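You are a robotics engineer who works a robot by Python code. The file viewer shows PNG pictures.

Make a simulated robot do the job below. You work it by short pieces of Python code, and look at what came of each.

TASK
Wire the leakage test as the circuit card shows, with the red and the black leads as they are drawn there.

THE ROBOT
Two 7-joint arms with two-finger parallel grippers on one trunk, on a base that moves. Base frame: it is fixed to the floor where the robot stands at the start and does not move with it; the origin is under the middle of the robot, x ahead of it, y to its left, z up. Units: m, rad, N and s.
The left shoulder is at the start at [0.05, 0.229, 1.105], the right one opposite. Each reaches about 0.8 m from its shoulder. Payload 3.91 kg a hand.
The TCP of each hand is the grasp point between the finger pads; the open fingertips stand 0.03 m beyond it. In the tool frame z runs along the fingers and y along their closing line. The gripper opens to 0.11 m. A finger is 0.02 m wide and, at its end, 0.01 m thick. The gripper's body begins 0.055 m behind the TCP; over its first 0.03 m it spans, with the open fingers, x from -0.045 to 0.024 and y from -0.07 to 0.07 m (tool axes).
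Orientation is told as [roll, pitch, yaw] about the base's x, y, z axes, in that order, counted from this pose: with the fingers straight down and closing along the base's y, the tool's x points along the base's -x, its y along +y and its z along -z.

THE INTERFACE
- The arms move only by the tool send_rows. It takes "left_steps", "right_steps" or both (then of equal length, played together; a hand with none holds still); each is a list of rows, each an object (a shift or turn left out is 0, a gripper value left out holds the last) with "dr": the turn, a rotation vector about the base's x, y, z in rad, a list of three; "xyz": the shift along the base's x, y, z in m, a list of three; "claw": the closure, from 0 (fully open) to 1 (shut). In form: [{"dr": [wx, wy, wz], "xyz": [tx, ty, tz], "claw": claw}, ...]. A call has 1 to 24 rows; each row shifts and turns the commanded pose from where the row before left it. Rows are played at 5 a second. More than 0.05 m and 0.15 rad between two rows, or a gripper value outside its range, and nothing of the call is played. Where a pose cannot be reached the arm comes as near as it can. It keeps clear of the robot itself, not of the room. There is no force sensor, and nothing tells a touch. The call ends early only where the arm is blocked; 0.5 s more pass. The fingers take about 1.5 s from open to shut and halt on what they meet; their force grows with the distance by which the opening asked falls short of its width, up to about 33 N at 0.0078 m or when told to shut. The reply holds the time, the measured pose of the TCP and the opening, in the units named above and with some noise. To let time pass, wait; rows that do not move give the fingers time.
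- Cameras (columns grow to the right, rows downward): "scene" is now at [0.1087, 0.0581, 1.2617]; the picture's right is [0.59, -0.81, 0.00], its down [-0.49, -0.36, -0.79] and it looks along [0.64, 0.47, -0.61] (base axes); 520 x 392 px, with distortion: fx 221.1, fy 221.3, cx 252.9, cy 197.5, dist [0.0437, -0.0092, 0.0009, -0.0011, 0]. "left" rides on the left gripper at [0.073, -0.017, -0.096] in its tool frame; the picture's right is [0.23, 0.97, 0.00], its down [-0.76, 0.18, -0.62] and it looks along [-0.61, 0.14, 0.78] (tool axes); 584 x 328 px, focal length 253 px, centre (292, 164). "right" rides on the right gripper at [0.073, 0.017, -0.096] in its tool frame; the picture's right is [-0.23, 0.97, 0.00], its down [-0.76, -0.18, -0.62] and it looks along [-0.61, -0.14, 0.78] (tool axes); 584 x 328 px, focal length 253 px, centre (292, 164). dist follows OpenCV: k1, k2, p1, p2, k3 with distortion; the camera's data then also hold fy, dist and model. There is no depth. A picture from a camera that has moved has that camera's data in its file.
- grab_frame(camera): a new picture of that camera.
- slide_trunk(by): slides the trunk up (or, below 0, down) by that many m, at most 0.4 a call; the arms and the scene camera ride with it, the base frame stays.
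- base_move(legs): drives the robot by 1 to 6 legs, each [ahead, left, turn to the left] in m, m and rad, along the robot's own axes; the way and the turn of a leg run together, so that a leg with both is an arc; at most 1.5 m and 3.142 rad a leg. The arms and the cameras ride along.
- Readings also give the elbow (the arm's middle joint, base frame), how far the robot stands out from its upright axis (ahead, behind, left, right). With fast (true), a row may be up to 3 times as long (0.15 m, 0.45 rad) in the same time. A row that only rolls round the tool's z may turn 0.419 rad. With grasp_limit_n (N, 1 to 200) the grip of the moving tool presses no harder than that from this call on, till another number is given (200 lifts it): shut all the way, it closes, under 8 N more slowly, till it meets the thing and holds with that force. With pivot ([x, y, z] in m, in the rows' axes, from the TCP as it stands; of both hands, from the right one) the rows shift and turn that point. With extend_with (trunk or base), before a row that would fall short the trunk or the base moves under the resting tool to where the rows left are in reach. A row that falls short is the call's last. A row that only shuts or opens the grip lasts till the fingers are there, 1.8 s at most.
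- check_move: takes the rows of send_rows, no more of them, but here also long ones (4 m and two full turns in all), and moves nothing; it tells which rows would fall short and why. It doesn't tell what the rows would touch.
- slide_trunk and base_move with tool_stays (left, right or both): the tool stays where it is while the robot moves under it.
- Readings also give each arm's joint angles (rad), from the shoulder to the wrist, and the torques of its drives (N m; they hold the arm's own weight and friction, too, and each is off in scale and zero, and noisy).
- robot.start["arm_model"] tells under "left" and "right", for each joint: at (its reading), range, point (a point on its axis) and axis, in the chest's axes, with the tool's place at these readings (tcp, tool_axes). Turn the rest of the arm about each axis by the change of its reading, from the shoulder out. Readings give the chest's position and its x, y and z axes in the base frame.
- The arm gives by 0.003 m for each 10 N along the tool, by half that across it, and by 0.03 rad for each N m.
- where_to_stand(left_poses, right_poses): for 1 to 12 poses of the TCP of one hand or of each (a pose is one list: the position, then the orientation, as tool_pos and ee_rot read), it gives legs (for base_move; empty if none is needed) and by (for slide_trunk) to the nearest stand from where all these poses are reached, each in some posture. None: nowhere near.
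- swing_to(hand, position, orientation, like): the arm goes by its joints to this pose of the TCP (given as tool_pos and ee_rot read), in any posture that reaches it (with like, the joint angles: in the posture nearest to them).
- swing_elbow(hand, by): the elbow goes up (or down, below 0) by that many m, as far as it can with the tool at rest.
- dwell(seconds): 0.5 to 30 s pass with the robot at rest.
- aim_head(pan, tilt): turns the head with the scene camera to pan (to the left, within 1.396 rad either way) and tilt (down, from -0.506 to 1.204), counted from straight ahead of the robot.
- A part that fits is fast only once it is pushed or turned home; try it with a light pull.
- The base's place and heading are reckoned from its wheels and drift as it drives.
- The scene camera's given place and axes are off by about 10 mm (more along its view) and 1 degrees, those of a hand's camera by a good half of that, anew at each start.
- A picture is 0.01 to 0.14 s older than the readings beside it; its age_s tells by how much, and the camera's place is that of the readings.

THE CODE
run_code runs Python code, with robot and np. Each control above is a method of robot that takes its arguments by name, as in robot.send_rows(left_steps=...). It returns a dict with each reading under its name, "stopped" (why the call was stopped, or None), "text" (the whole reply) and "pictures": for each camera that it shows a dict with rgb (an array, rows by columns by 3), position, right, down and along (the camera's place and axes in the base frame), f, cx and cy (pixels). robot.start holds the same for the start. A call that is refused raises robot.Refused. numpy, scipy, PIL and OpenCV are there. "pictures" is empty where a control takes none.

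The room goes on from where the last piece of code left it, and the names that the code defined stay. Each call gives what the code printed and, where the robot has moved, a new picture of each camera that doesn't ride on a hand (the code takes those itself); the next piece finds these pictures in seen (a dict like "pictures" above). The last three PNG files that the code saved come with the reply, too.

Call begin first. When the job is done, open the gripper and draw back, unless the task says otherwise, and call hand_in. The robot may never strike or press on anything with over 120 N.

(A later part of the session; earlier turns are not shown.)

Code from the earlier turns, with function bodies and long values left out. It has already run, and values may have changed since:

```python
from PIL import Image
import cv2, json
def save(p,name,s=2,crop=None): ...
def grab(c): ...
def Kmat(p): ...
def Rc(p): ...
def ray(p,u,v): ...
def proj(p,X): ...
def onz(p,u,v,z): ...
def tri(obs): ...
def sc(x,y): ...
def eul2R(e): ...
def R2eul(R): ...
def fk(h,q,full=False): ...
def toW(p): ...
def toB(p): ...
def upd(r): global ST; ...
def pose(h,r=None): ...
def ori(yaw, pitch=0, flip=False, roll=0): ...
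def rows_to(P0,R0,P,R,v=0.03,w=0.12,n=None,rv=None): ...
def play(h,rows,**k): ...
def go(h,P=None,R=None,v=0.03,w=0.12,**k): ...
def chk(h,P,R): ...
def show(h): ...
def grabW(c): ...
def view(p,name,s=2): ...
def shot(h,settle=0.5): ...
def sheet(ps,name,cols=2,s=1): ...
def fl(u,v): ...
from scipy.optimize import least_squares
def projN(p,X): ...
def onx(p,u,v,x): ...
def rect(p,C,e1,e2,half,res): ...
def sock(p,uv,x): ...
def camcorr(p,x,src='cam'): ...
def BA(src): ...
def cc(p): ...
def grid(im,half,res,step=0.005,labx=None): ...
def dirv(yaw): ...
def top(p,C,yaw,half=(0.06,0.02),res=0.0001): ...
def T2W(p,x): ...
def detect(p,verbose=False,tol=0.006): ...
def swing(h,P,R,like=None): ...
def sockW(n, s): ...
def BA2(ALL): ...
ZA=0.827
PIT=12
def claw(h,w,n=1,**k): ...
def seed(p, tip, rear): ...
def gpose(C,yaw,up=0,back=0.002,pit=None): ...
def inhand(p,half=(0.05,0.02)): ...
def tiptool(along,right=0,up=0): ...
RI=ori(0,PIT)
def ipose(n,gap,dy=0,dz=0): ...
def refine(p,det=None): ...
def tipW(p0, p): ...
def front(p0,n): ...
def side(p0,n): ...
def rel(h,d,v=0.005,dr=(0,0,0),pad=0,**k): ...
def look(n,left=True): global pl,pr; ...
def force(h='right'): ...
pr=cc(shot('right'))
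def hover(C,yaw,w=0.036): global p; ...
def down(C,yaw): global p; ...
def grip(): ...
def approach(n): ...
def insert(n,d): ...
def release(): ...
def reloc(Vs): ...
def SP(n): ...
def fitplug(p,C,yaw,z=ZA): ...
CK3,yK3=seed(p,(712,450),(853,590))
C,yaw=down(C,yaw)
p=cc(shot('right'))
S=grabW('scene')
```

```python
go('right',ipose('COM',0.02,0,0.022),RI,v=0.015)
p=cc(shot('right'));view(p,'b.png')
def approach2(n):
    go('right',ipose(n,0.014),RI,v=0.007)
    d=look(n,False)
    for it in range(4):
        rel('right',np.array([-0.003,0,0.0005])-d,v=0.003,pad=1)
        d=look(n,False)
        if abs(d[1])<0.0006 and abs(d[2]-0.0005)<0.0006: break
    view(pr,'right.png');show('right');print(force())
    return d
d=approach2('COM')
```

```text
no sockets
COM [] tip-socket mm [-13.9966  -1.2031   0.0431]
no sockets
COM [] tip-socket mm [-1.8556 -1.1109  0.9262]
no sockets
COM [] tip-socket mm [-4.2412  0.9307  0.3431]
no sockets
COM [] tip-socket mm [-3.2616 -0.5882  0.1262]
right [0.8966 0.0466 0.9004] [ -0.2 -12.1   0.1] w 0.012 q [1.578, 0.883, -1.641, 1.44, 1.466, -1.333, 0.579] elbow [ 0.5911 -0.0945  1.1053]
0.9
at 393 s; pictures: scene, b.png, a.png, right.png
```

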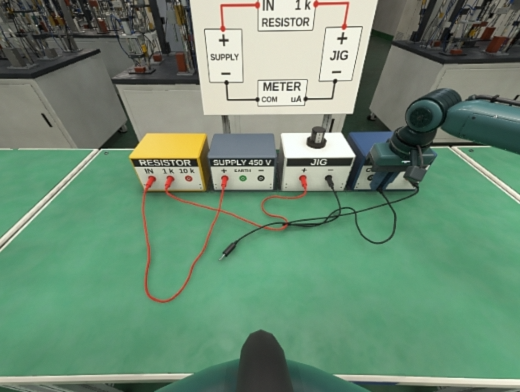

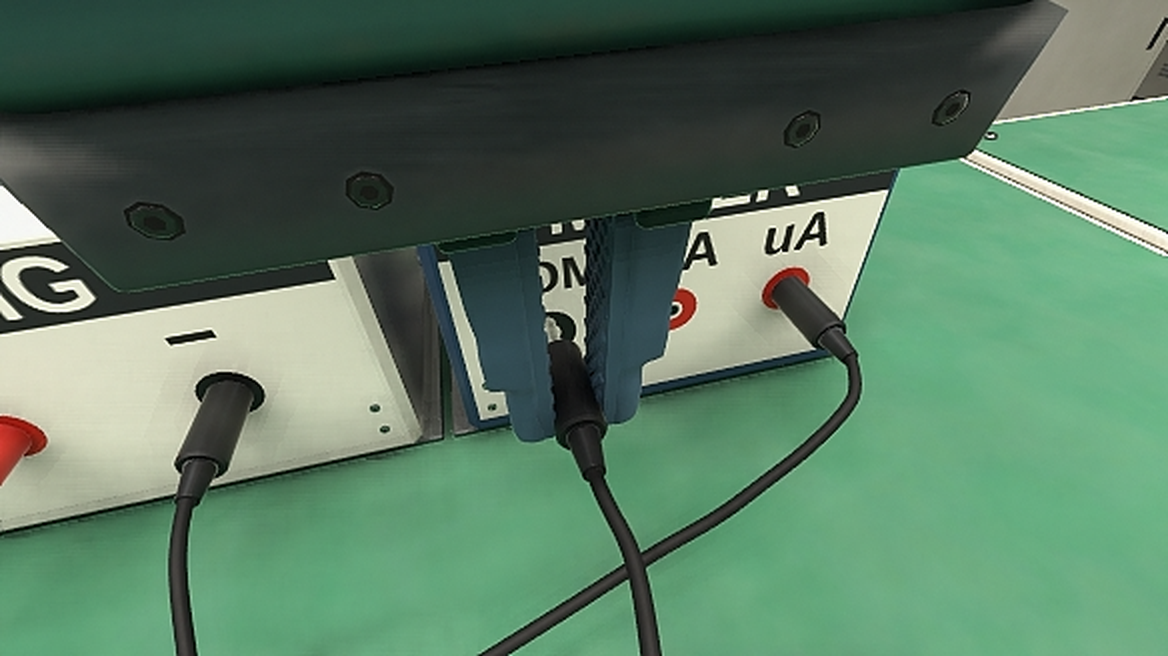

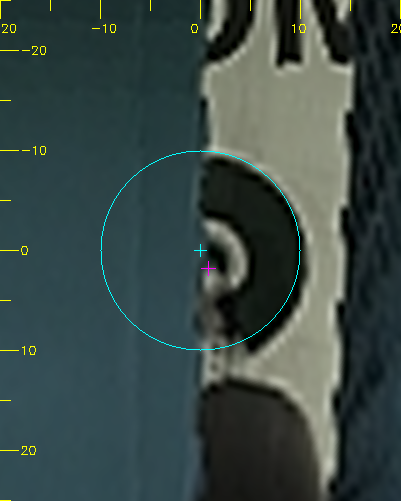

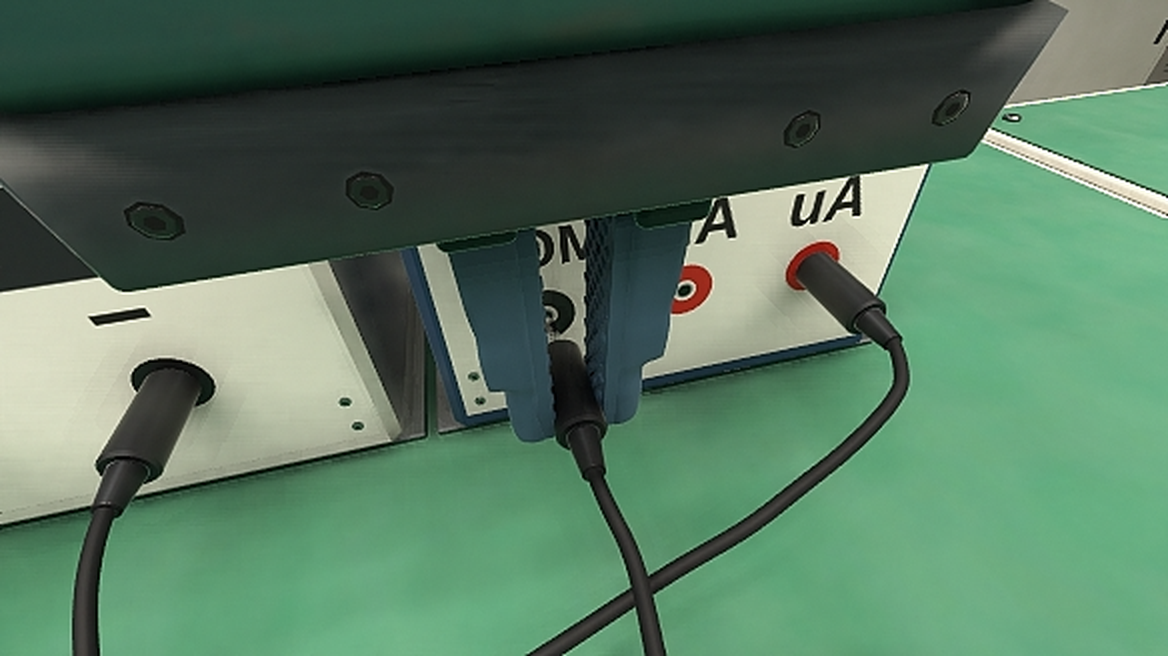

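```python
def arc(p,n,angs):
    C=SP(n);rs=np.arange(0.0075,0.0135,0.0001);pts=[]
    g0=p['rgb'].min(2).astype(np.float32)
    for a in np.radians(angs):
        dv=np.array([0,-np.cos(a),np.sin(a)]);uv=projN(p,C+rs[:,None]*dv).astype(np.float32)
        if uv.min()<1 or uv[:,0].max()>582 or uv[:,1].max()>326: continue
        g=cv2.remap(g0,uv[None,:,0],uv[None,:,1],cv2.INTER_LINEAR)[0]
        lo,hi=g[:5].mean(),g[-5:].mean()
        if hi<70 or hi-lo<45: continue
        i=np.argmax(g>(lo+hi)/2);pts.append(rs[i]*dv[1:])
    if len(pts)<10: return None
    pts=np.array(pts)
    s=least_squares(lambda c:(np.linalg.norm(pts-c,axis=1)-0.0103)*1000,[0,0],loss='soft_l1',f_scale=0.15,x_scale=0.001)
    if np.median(np.abs(s.fun))>0.25: return None
    return projN(p,C+[0,*s.x])
_detect=detect;ARCS={}
def detect(p,verbose=False,tol=0.006):
    out=_detect(p,verbose,tol)
    for n,an in ARCS.items():
        if n not in out:
            u=arc(p,n,an)
            if u is not None: out[n]=u
    return out
ARCS={'COM':np.arange(-45,81,4),'mA':np.arange(-85,86,4)}
d=look('COM',False)
```

```text
COM ['COM', 'mA'] tip-socket mm [-2.9202 -0.1952  0.868 ]
at 393 s; pictures: scene, a.png
```

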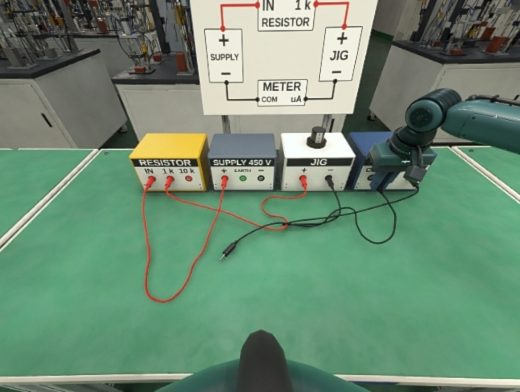

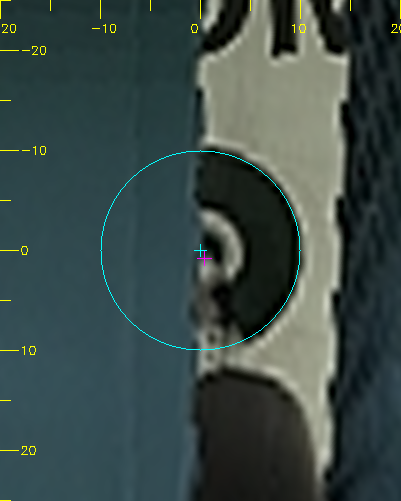

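```python
d=insert('COM',d)
```

```text
COM ['mA', 'COM'] tip-socket mm [ 5.8334  0.2834 -0.2701]
   F 4.1
COM ['mA'] tip-socket mm [11.9958  0.1025  0.1949]
   F 7.7
COM ['mA'] tip-socket mm [17.7045  0.2802  0.3596]
   F 12.9
COM ['mA'] tip-socket mm [17.7832  0.2596  0.4238]
   F 16.3
COM ['mA'] tip-socket mm [17.7999  0.2604  0.3287]
   F 20.7
COM ['mA'] tip-socket mm [17.8317  0.2592  0.234 ]
   F 25.4
at 401 s; pictures: scene, a.png, b.png
```

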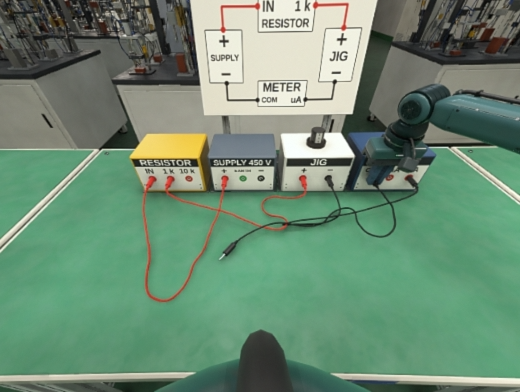

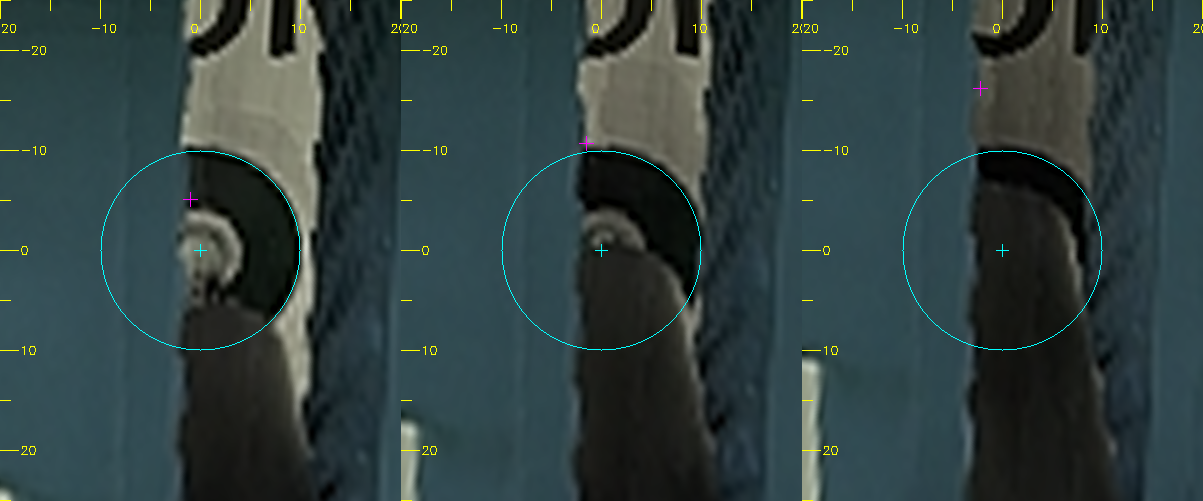

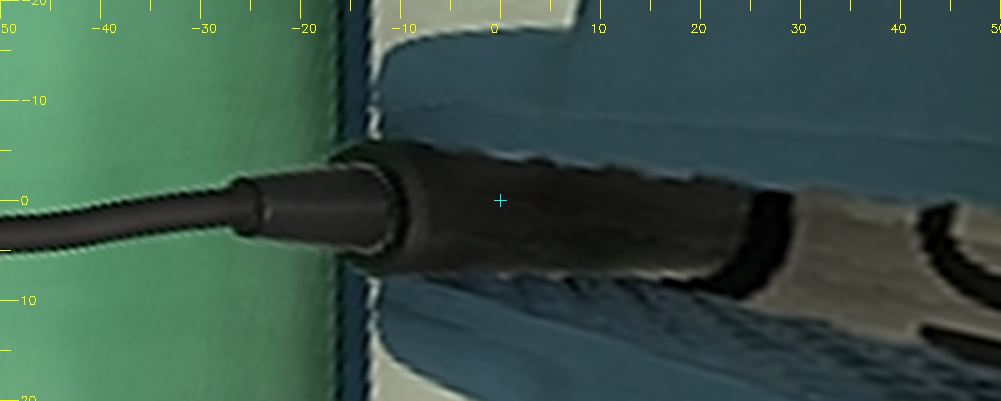

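```python
release();ARCS={}
go('right',[0.78,0.20,1.0],ori(60,PIT))
go('right',[0.745,0.40,0.97],ori(140,PIT))
hover(CK3,yK3+3)
```

```text
right [0.7445 0.419  0.9138] [  0.  -11.7 142.8] w 0.0357 q [1.532, 0.141, -1.543, 1.478, 1.719, -1.506, -1.154] elbow [0.6875 0.1099 1.0937]
at 413 s; pictures: scene, b.png, right.png
```

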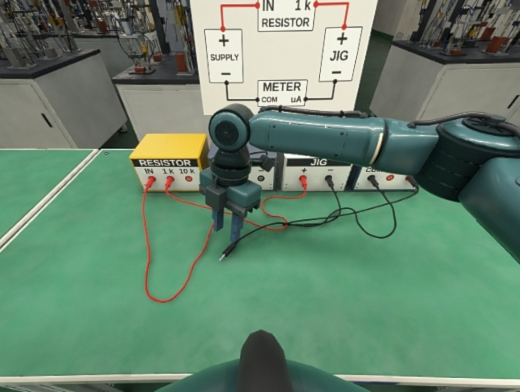

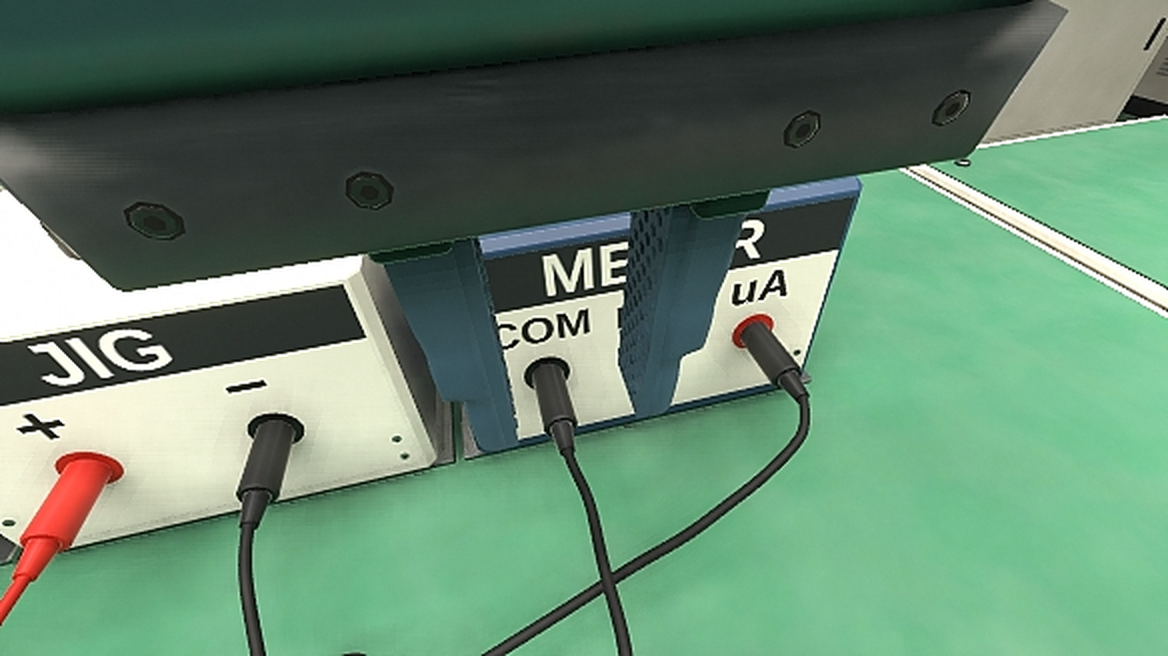

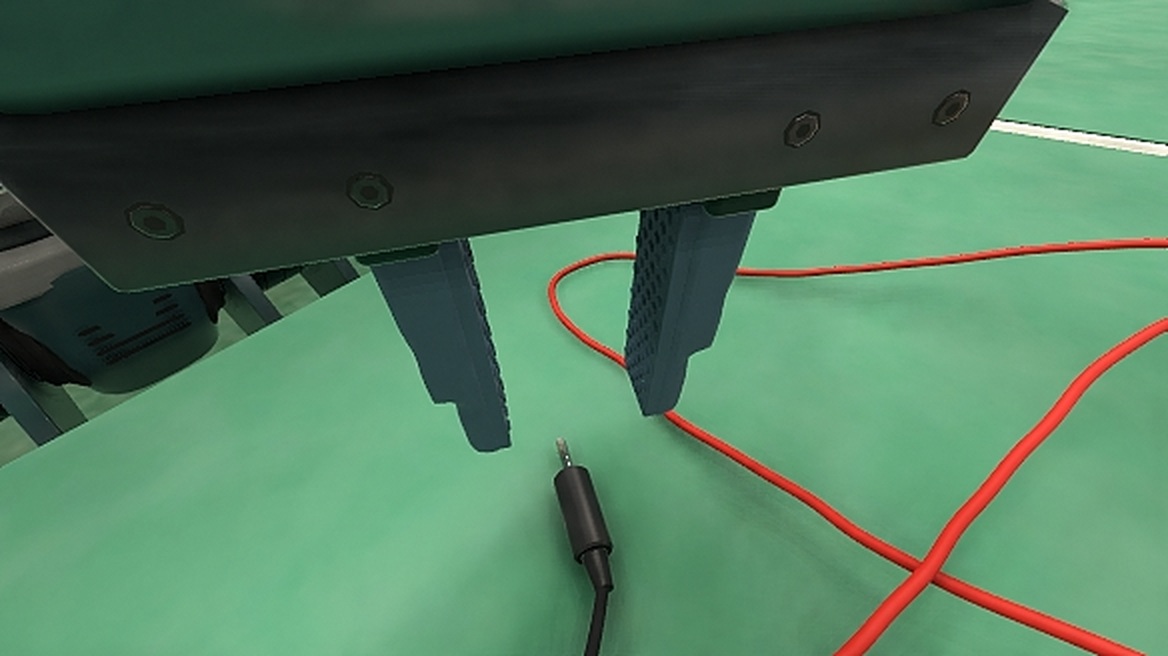

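```python
C,yaw=fitplug(p,*seed(p,(560,438),(604,588)))
C,yaw=down(C,yaw)
Image.open('a.png').save('b.png')
assert np.abs(pose('right')[0]-gpose(C,yaw)[0]).max()<0.0025
grip()
```

```text
C [0.7392 0.4207 0.827 ] yaw 144.83 tip 33.5 w 0.0134 len 0.033
C [0.7404 0.4206 0.827 ] yaw 144.84 tip 33.4 w 0.0134 len 0.0336
err [-1.6568  0.7923 -1.0318]
right [0.7468 0.4192 0.9022] [ -0.3 -12.3 145.2] w 0.012 q [1.497, 0.14, -1.536, 1.466, 1.693, -1.506, -1.208] elbow [0.6857 0.109  1.0832]
at 420 s; pictures: scene, b.png, right.png, a.png
```

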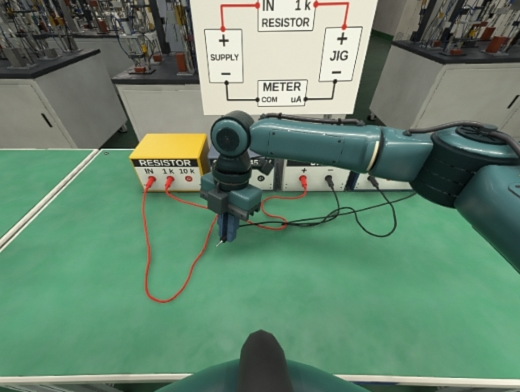

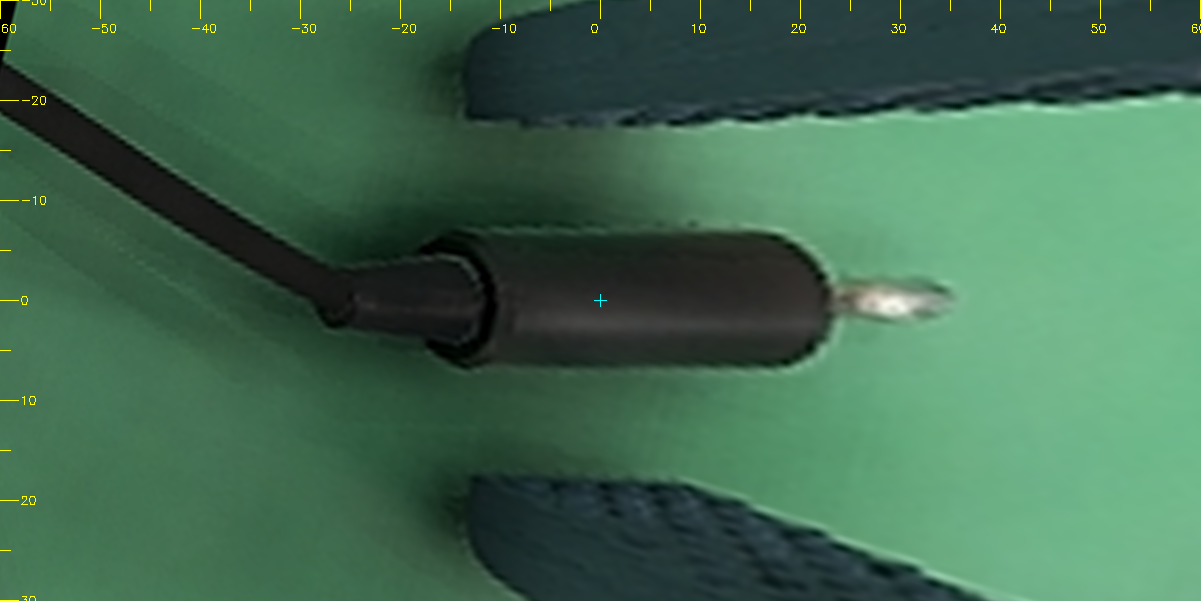

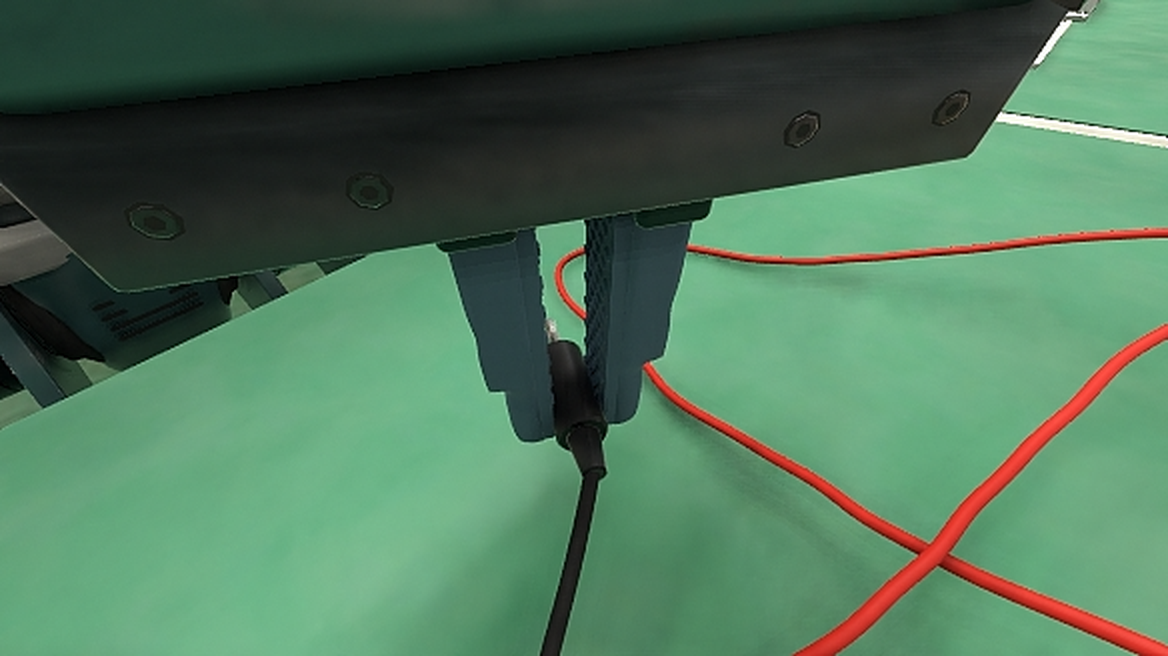

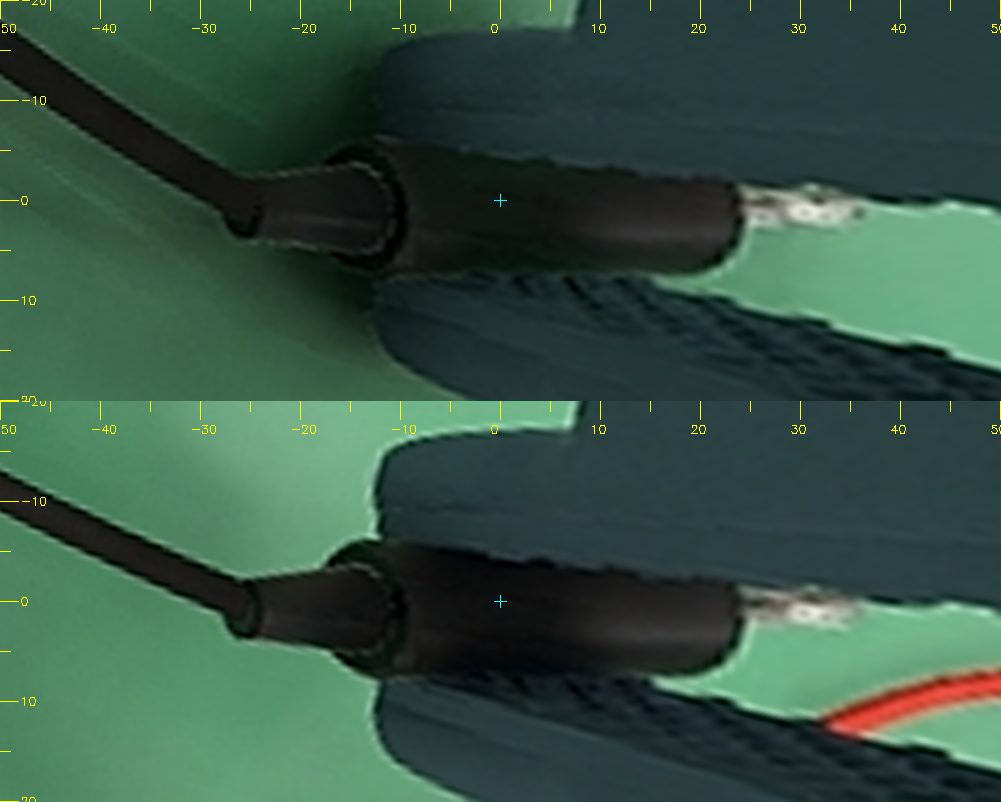

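```python
TIP=tiptool(0.0360,0.0006)
for P,y in [([0.77,0.40,0.93],90),([0.81,0.37,0.93],35)]:
    go('right',P,ori(y,PIT),v=0.015,w=0.08)
go('right',ipose('S-',0.025,0,0.02),RI,v=0.015,w=0.08)
ARCS={'S-':np.arange(-45,81,4)}
d=approach2('S-')
```

```text
S- ['SE', 'S-'] tip-socket mm [-12.0078  -0.0107   0.0145]
S- ['SE', 'S-'] tip-socket mm [-3.1073  0.7598  0.0242]
S- ['SE', 'S-'] tip-socket mm [-3.2348 -0.3557  0.1366]
right [0.8965 0.3464 0.9011] [  0.1 -12.2  -0.1] w 0.012 q [1.585, 0.173, -1.66, 1.211, 1.429, -1.391, 1.07] elbow [0.6877 0.0993 1.1081]
1.0
at 433 s; pictures: scene, a.png, right.png
```

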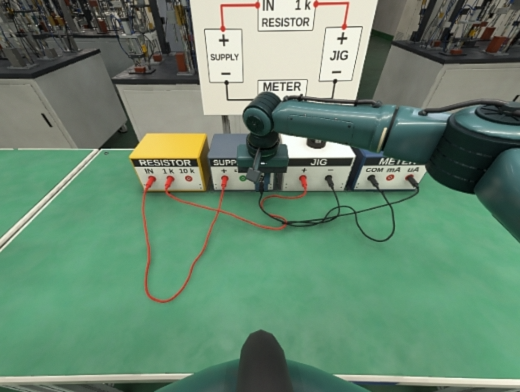

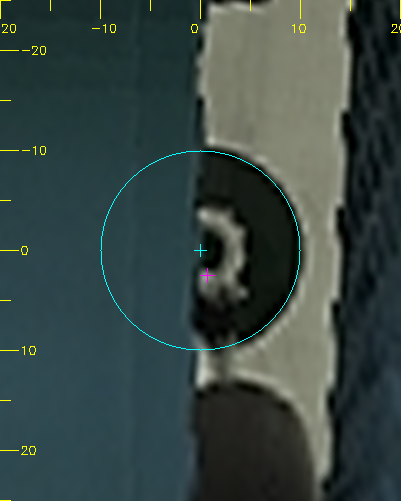

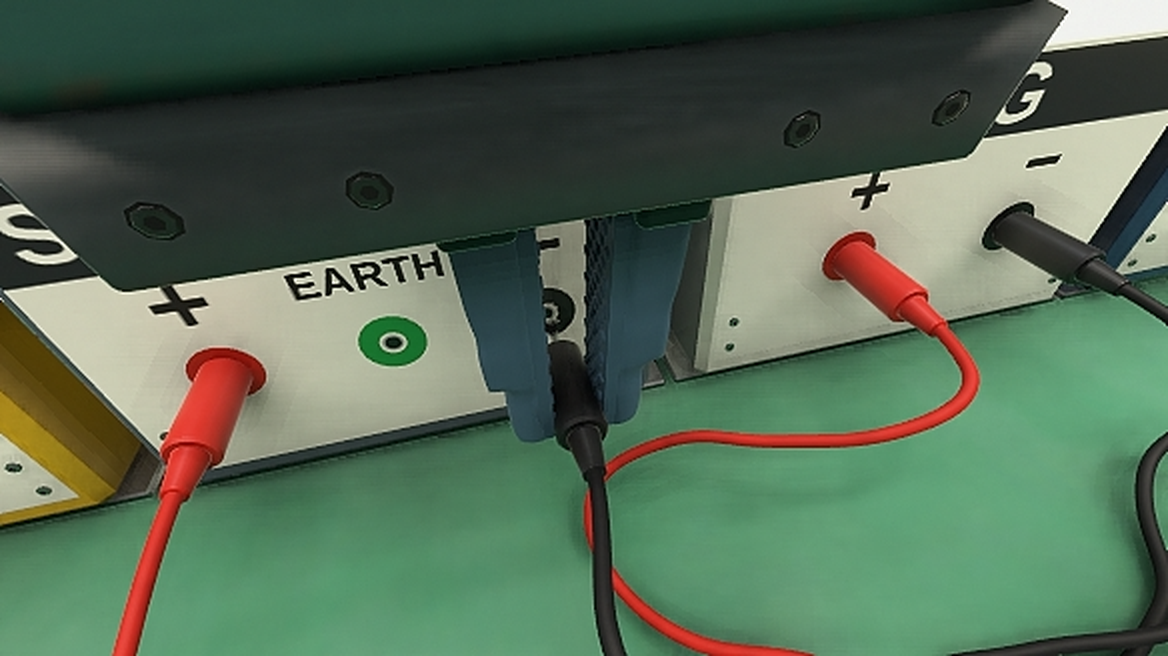

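```python
d=insert('S-',d)
```

```text
S- ['SE', 'S-'] tip-socket mm [ 5.5597  0.089  -0.2826]
   F 3.5
S- ['SE', 'S-'] tip-socket mm [11.135   0.1704 -0.4441]
   F 6.3
S- ['SE'] tip-socket mm [17.7411  0.0523 -0.0059]
   F 11.5
S- ['SE'] tip-socket mm [18.1439 -0.0828  0.3853]
   F 13.5
S- ['SE'] tip-socket mm [18.1453 -0.0756  0.2794]
   F 18.1
S- ['SE'] tip-socket mm [18.2723 -0.0191  0.2233]
   F 25.1
at 441 s; pictures: scene, a.png, b.png
```

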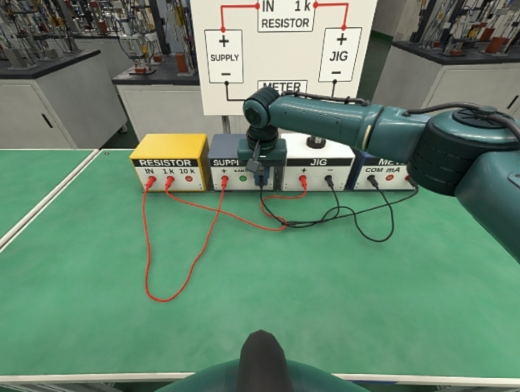

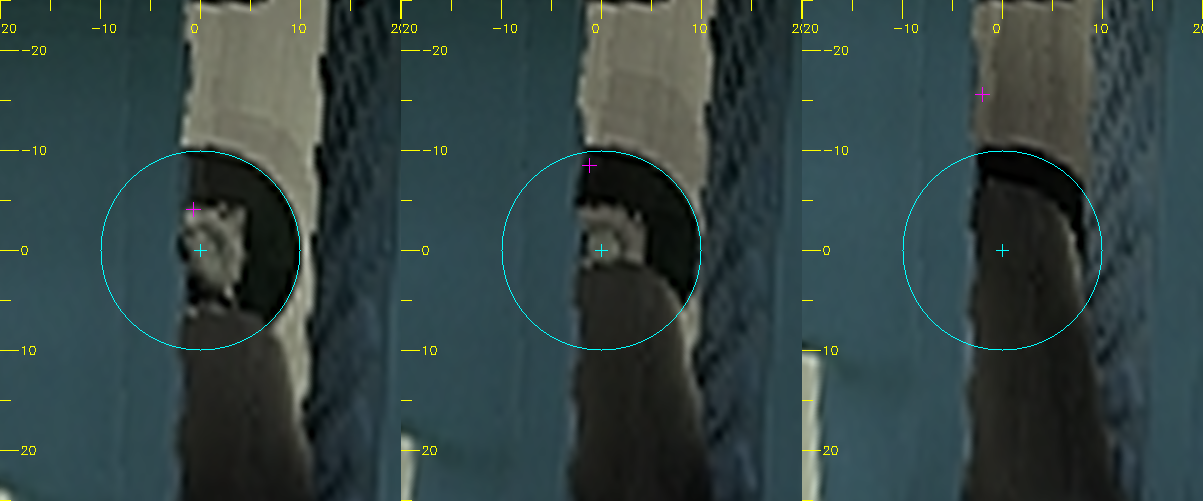

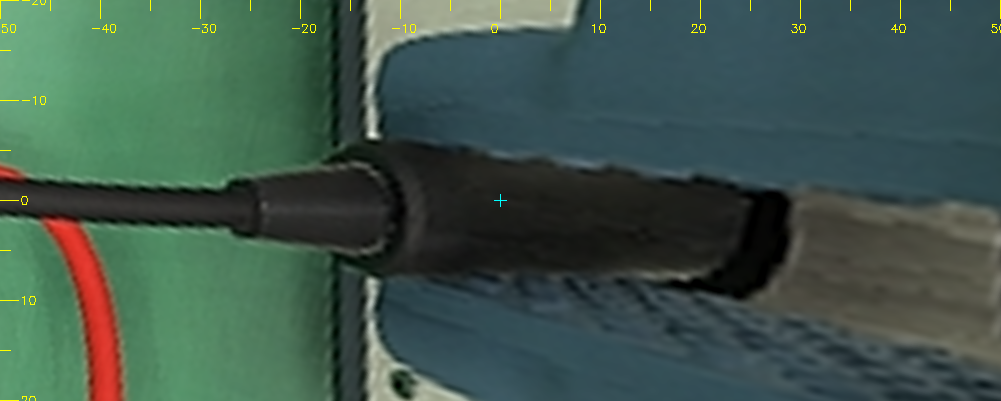

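```python
release();ARCS={}
go('right',[0.82,0.30,1.02],ori(60,0));claw('right',0.11)
INS=[]
for y in [0.46,0.30,0.10,-0.08]:
    ok=go('right',[0.885 if y>0.4 else 0.91,y,1.01],ori(80 if y>0 else 75,0 if y<0.4 else 8)); INS.append(cc(shot('right')))
sheet(INS,'a.png')
```

```text
at 458 s; pictures: scene, b.png, a.png
```

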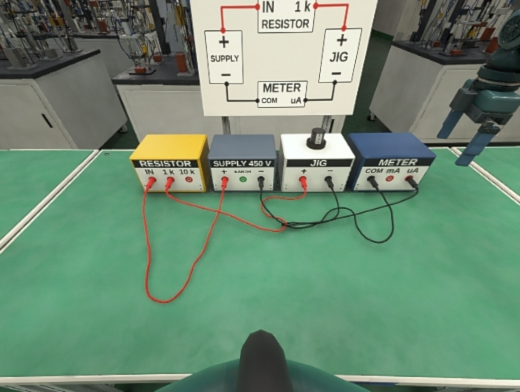

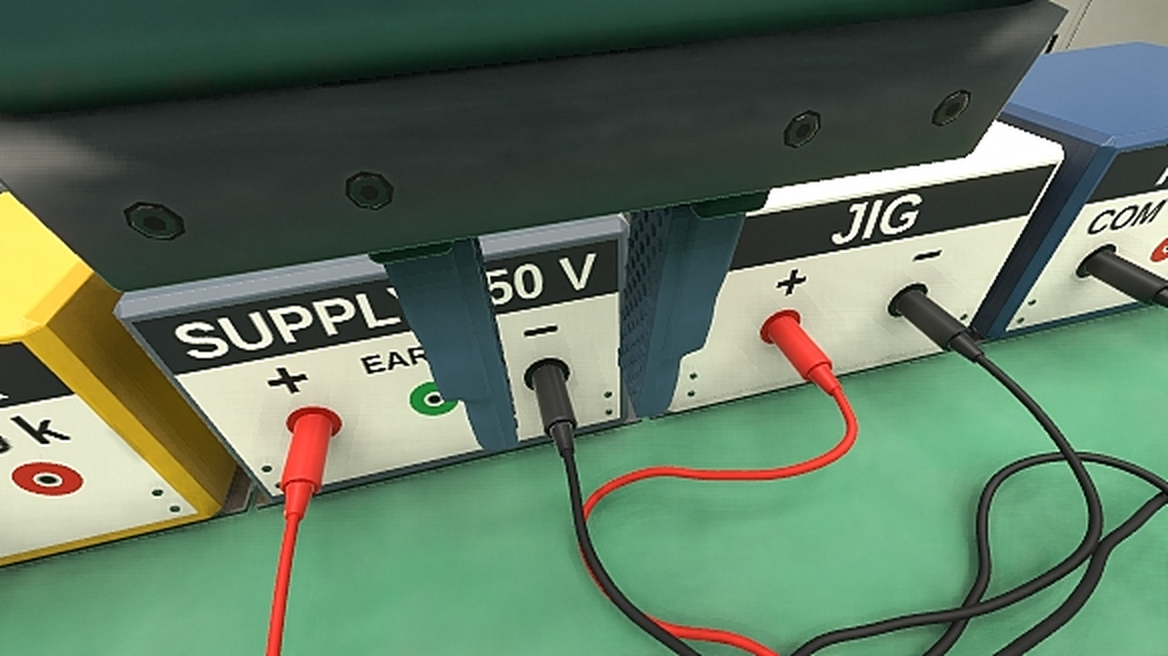

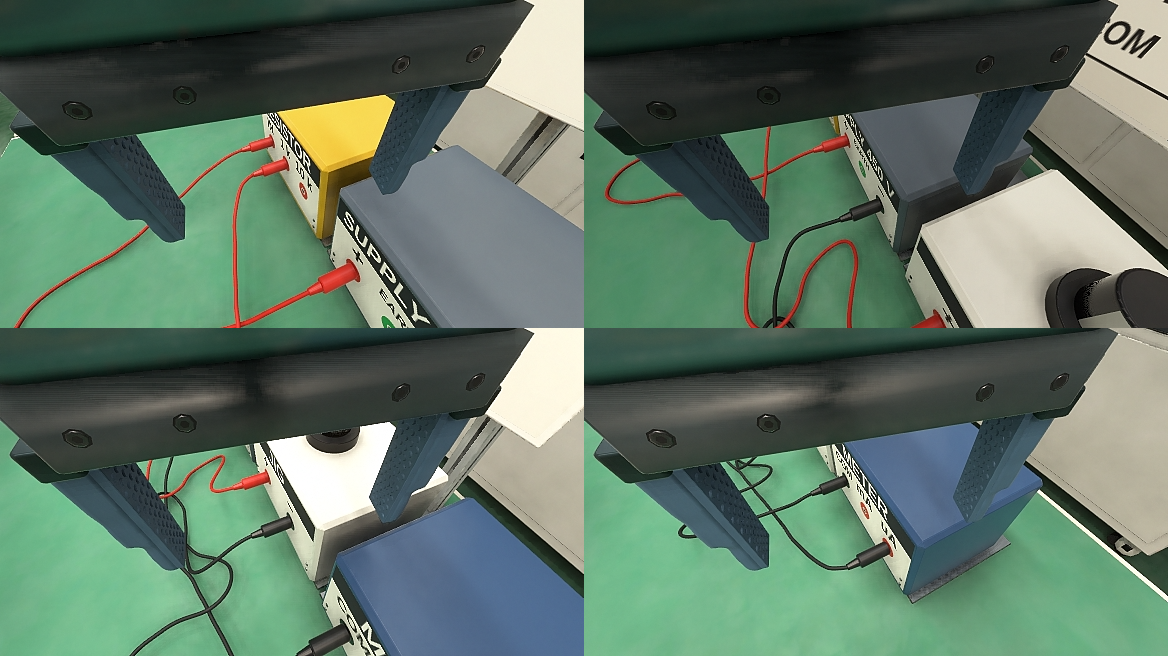

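```python
ims=[]
for n,i in [('IN',0),('1k',0),('S+',0),('S-',1),('J+',2),('J-',2),('COM',3),('uA',3)]:
    h=(0.03,0.015);im=grid(rect(INS[i],SP(n)+[-0.02,0,0],[1,0,0],[0,-1,0],h,0.0001)[0],h,0.0001)
    cv2.putText(im,n,(60,280),0,0.9,(255,255,255),2);ims.append(im)
Image.fromarray(np.vstack([np.hstack(ims[i:i+2]) for i in range(0,8,2)])).save('a.png')
Sn=grabW('scene')
print(tri([(Sn,317.5,130),(INS[1],*fl(1150-584,300))]))
print(onz(INS[2],*fl(333,449-328),0.95))
A=Image.fromarray(S['rgb']).crop((280,115,360,195)).resize((560,560),Image.LANCZOS);B=Image.fromarray(Sn['rgb']).crop((280,115,360,195)).resize((560,560),Image.LANCZOS)
Image.fromarray(np.hstack([A,B])).save('b.png')
```

```text
(array([0.9527, 0.2137, 1.0325]), [0.0019516201959065612, 0.0019516201959065304])
[0.9878 0.1753 0.95  ]
at 458 s; pictures: a.png, b.png
```

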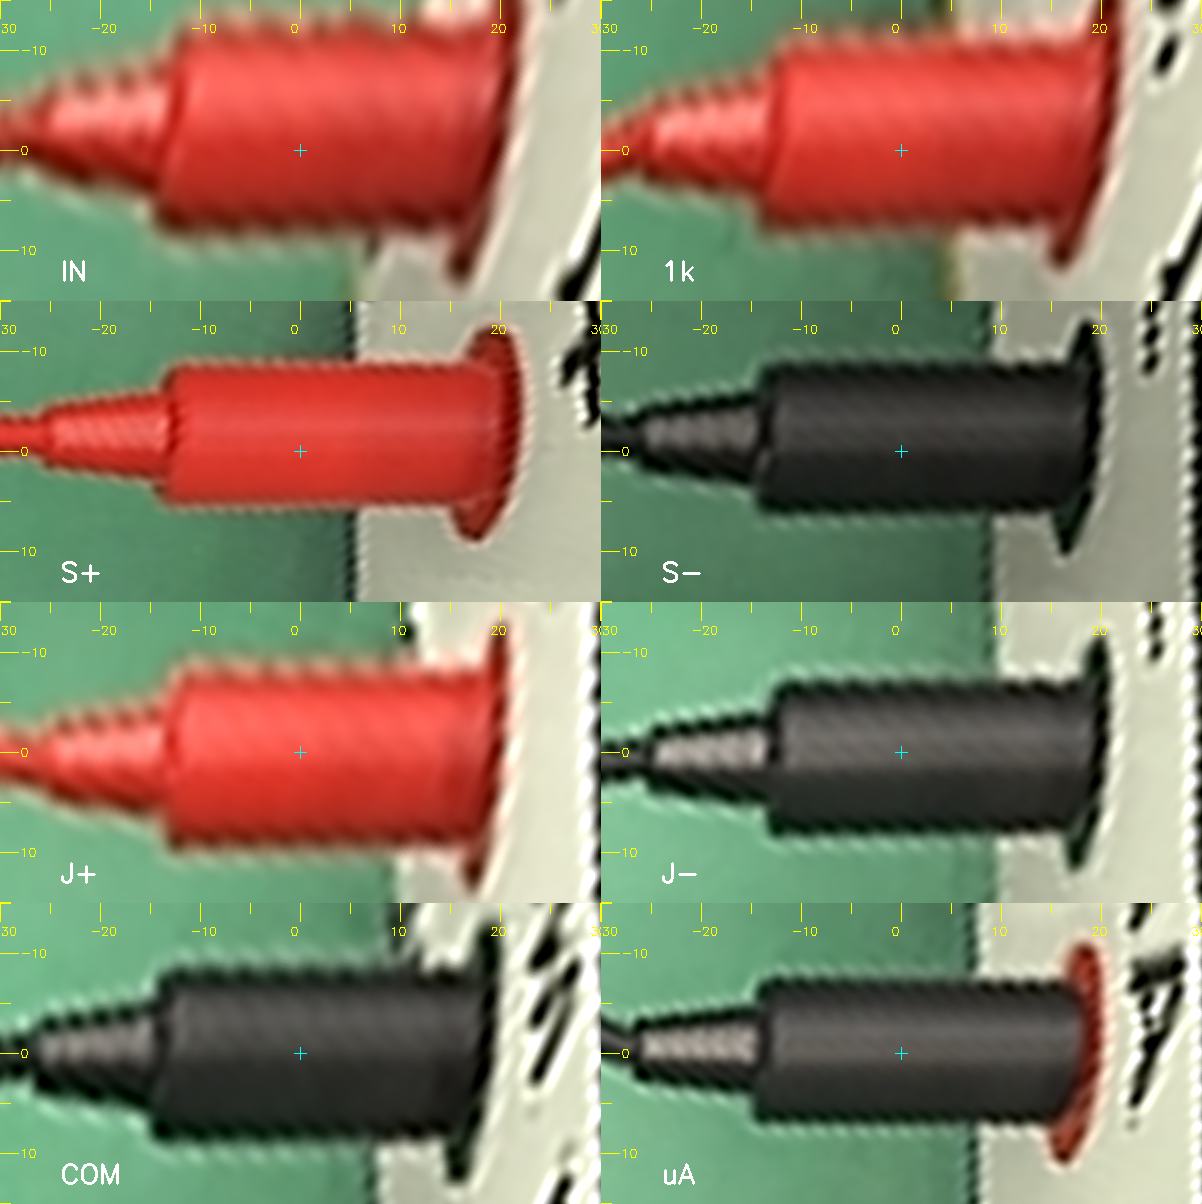

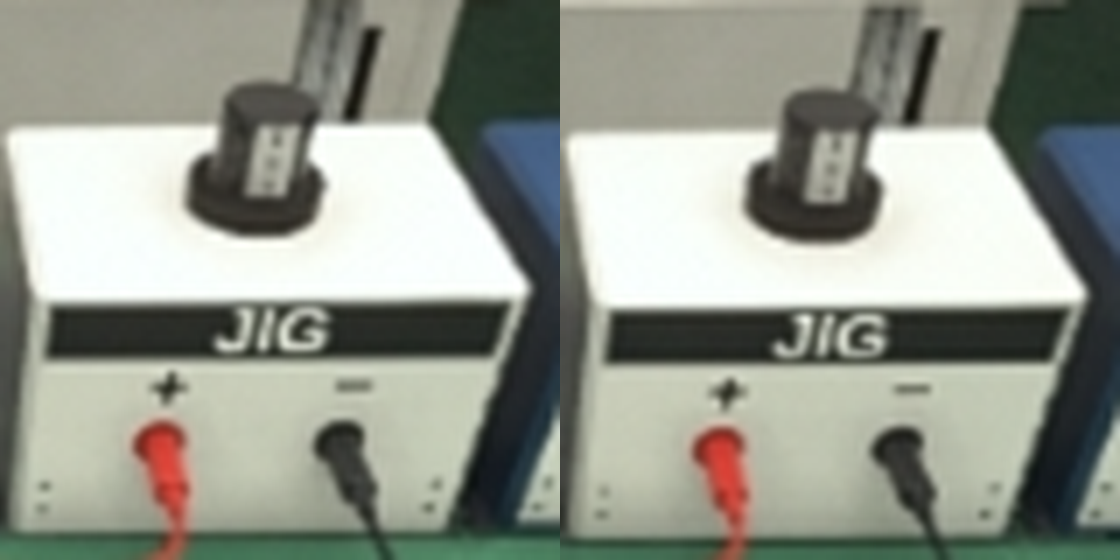

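```python
for uv in [(1116-584,300),(1150-584,270)]: print([onz(INS[1],*fl(*uv),z) for z in (0.99,1.0)])
print(onz(INS[1],*fl(1046-584,298),0.955))
go('right',[0.80,-0.08,1.06],ori(60,0));go('right',[0.66,-0.05,1.08],ori(20,0));show('right');show('left')
upd(robot.aim_head(pan=0,tilt=0.58))
upd(robot.dwell(seconds=10))
Sn=grabW('scene');save(Sn,'a.png',4,(110,0,440,330))
```

```text
[array([0.9814, 0.2115, 0.99  ]), array([0.9729, 0.2133, 1.    ])]
[array([1.0066, 0.2135, 0.99  ]), array([0.9959, 0.2152, 1.    ])]
[0.9774 0.2211 0.955 ]
right [ 0.6603 -0.0503  1.0774] [ 0.3 -0.2 19.9] w 0.1101 q [2.128, 1.489, -1.618, 1.976, 1.836, -2.011, 0.209] elbow [ 0.4207 -0.1773  1.1347]
left [0.6781 0.8    1.059 ] [ -0.3 -14.8 -91.8] w 0.1101 q [1.868, 1.511, -1.459, 1.742, -1.208, 1.904, 1.878] elbow [0.4116 0.8931 1.1241]
at 473 s; pictures: scene, a.png
```

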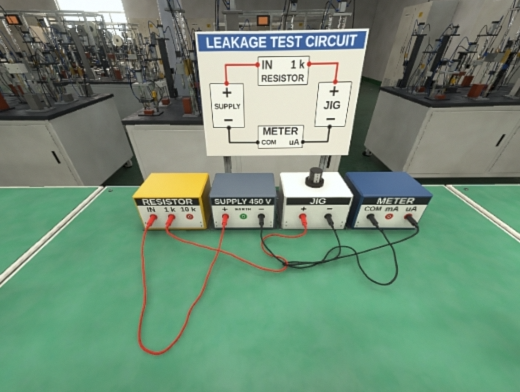

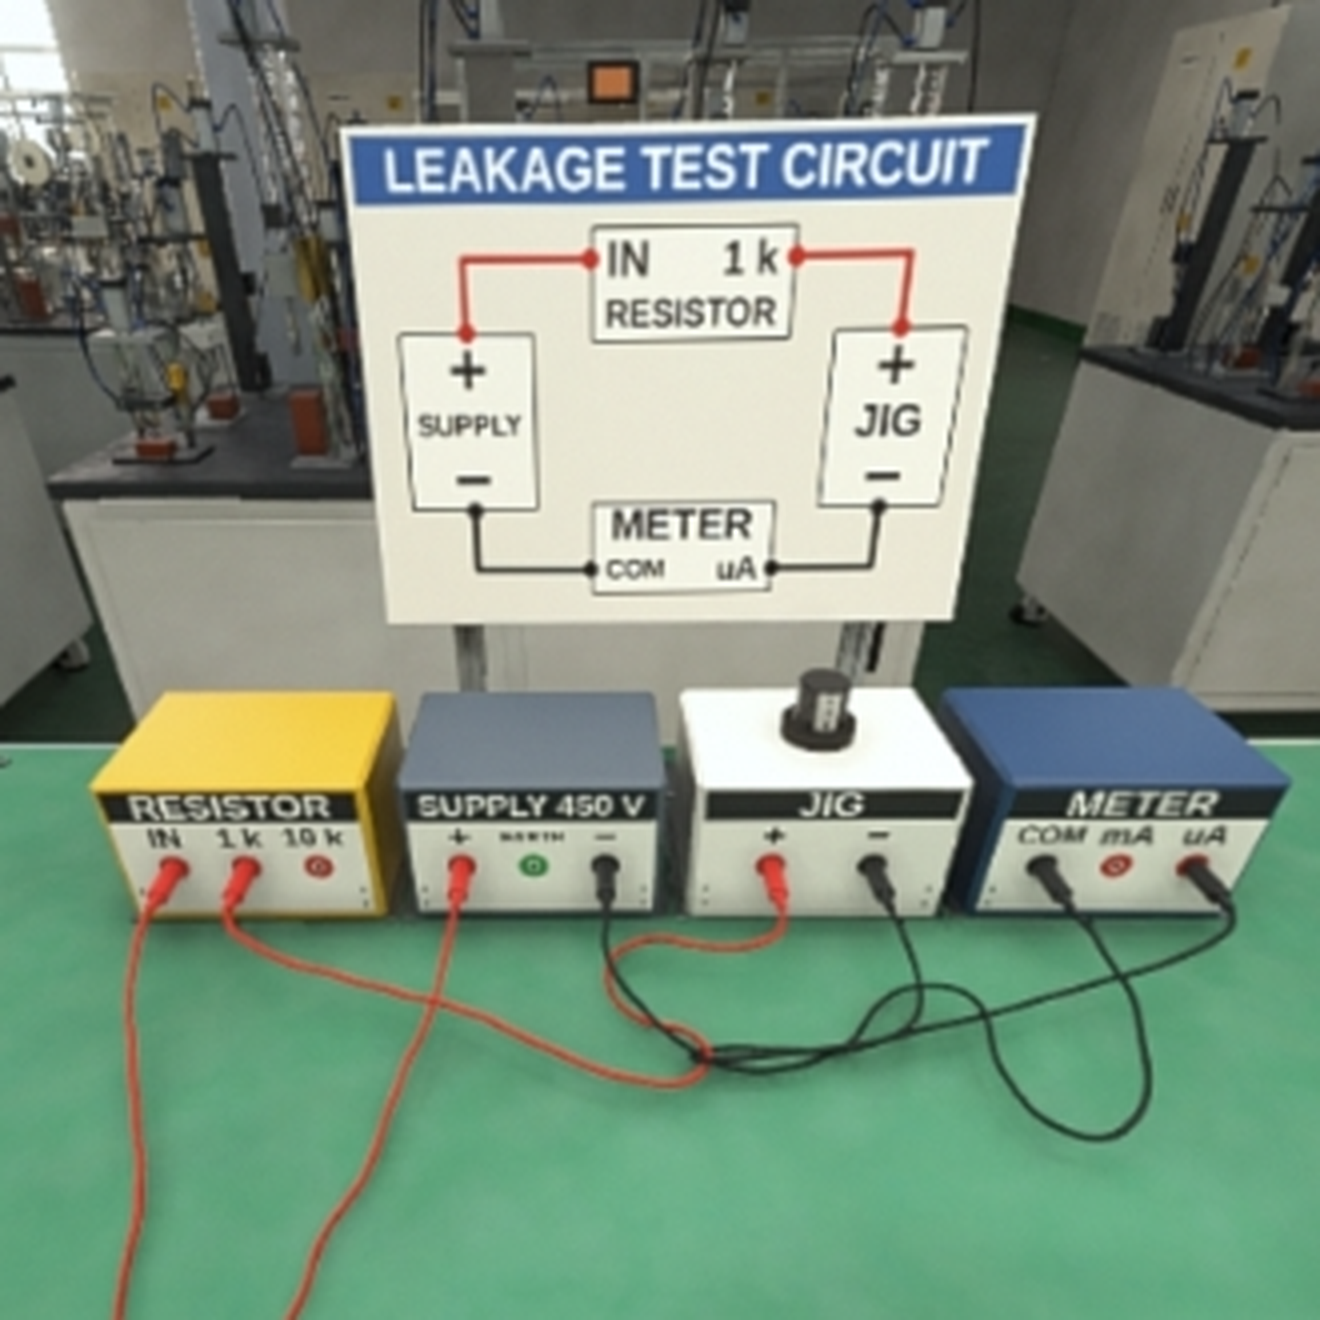

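Request:
hand_in()

```text
Handed in.
```

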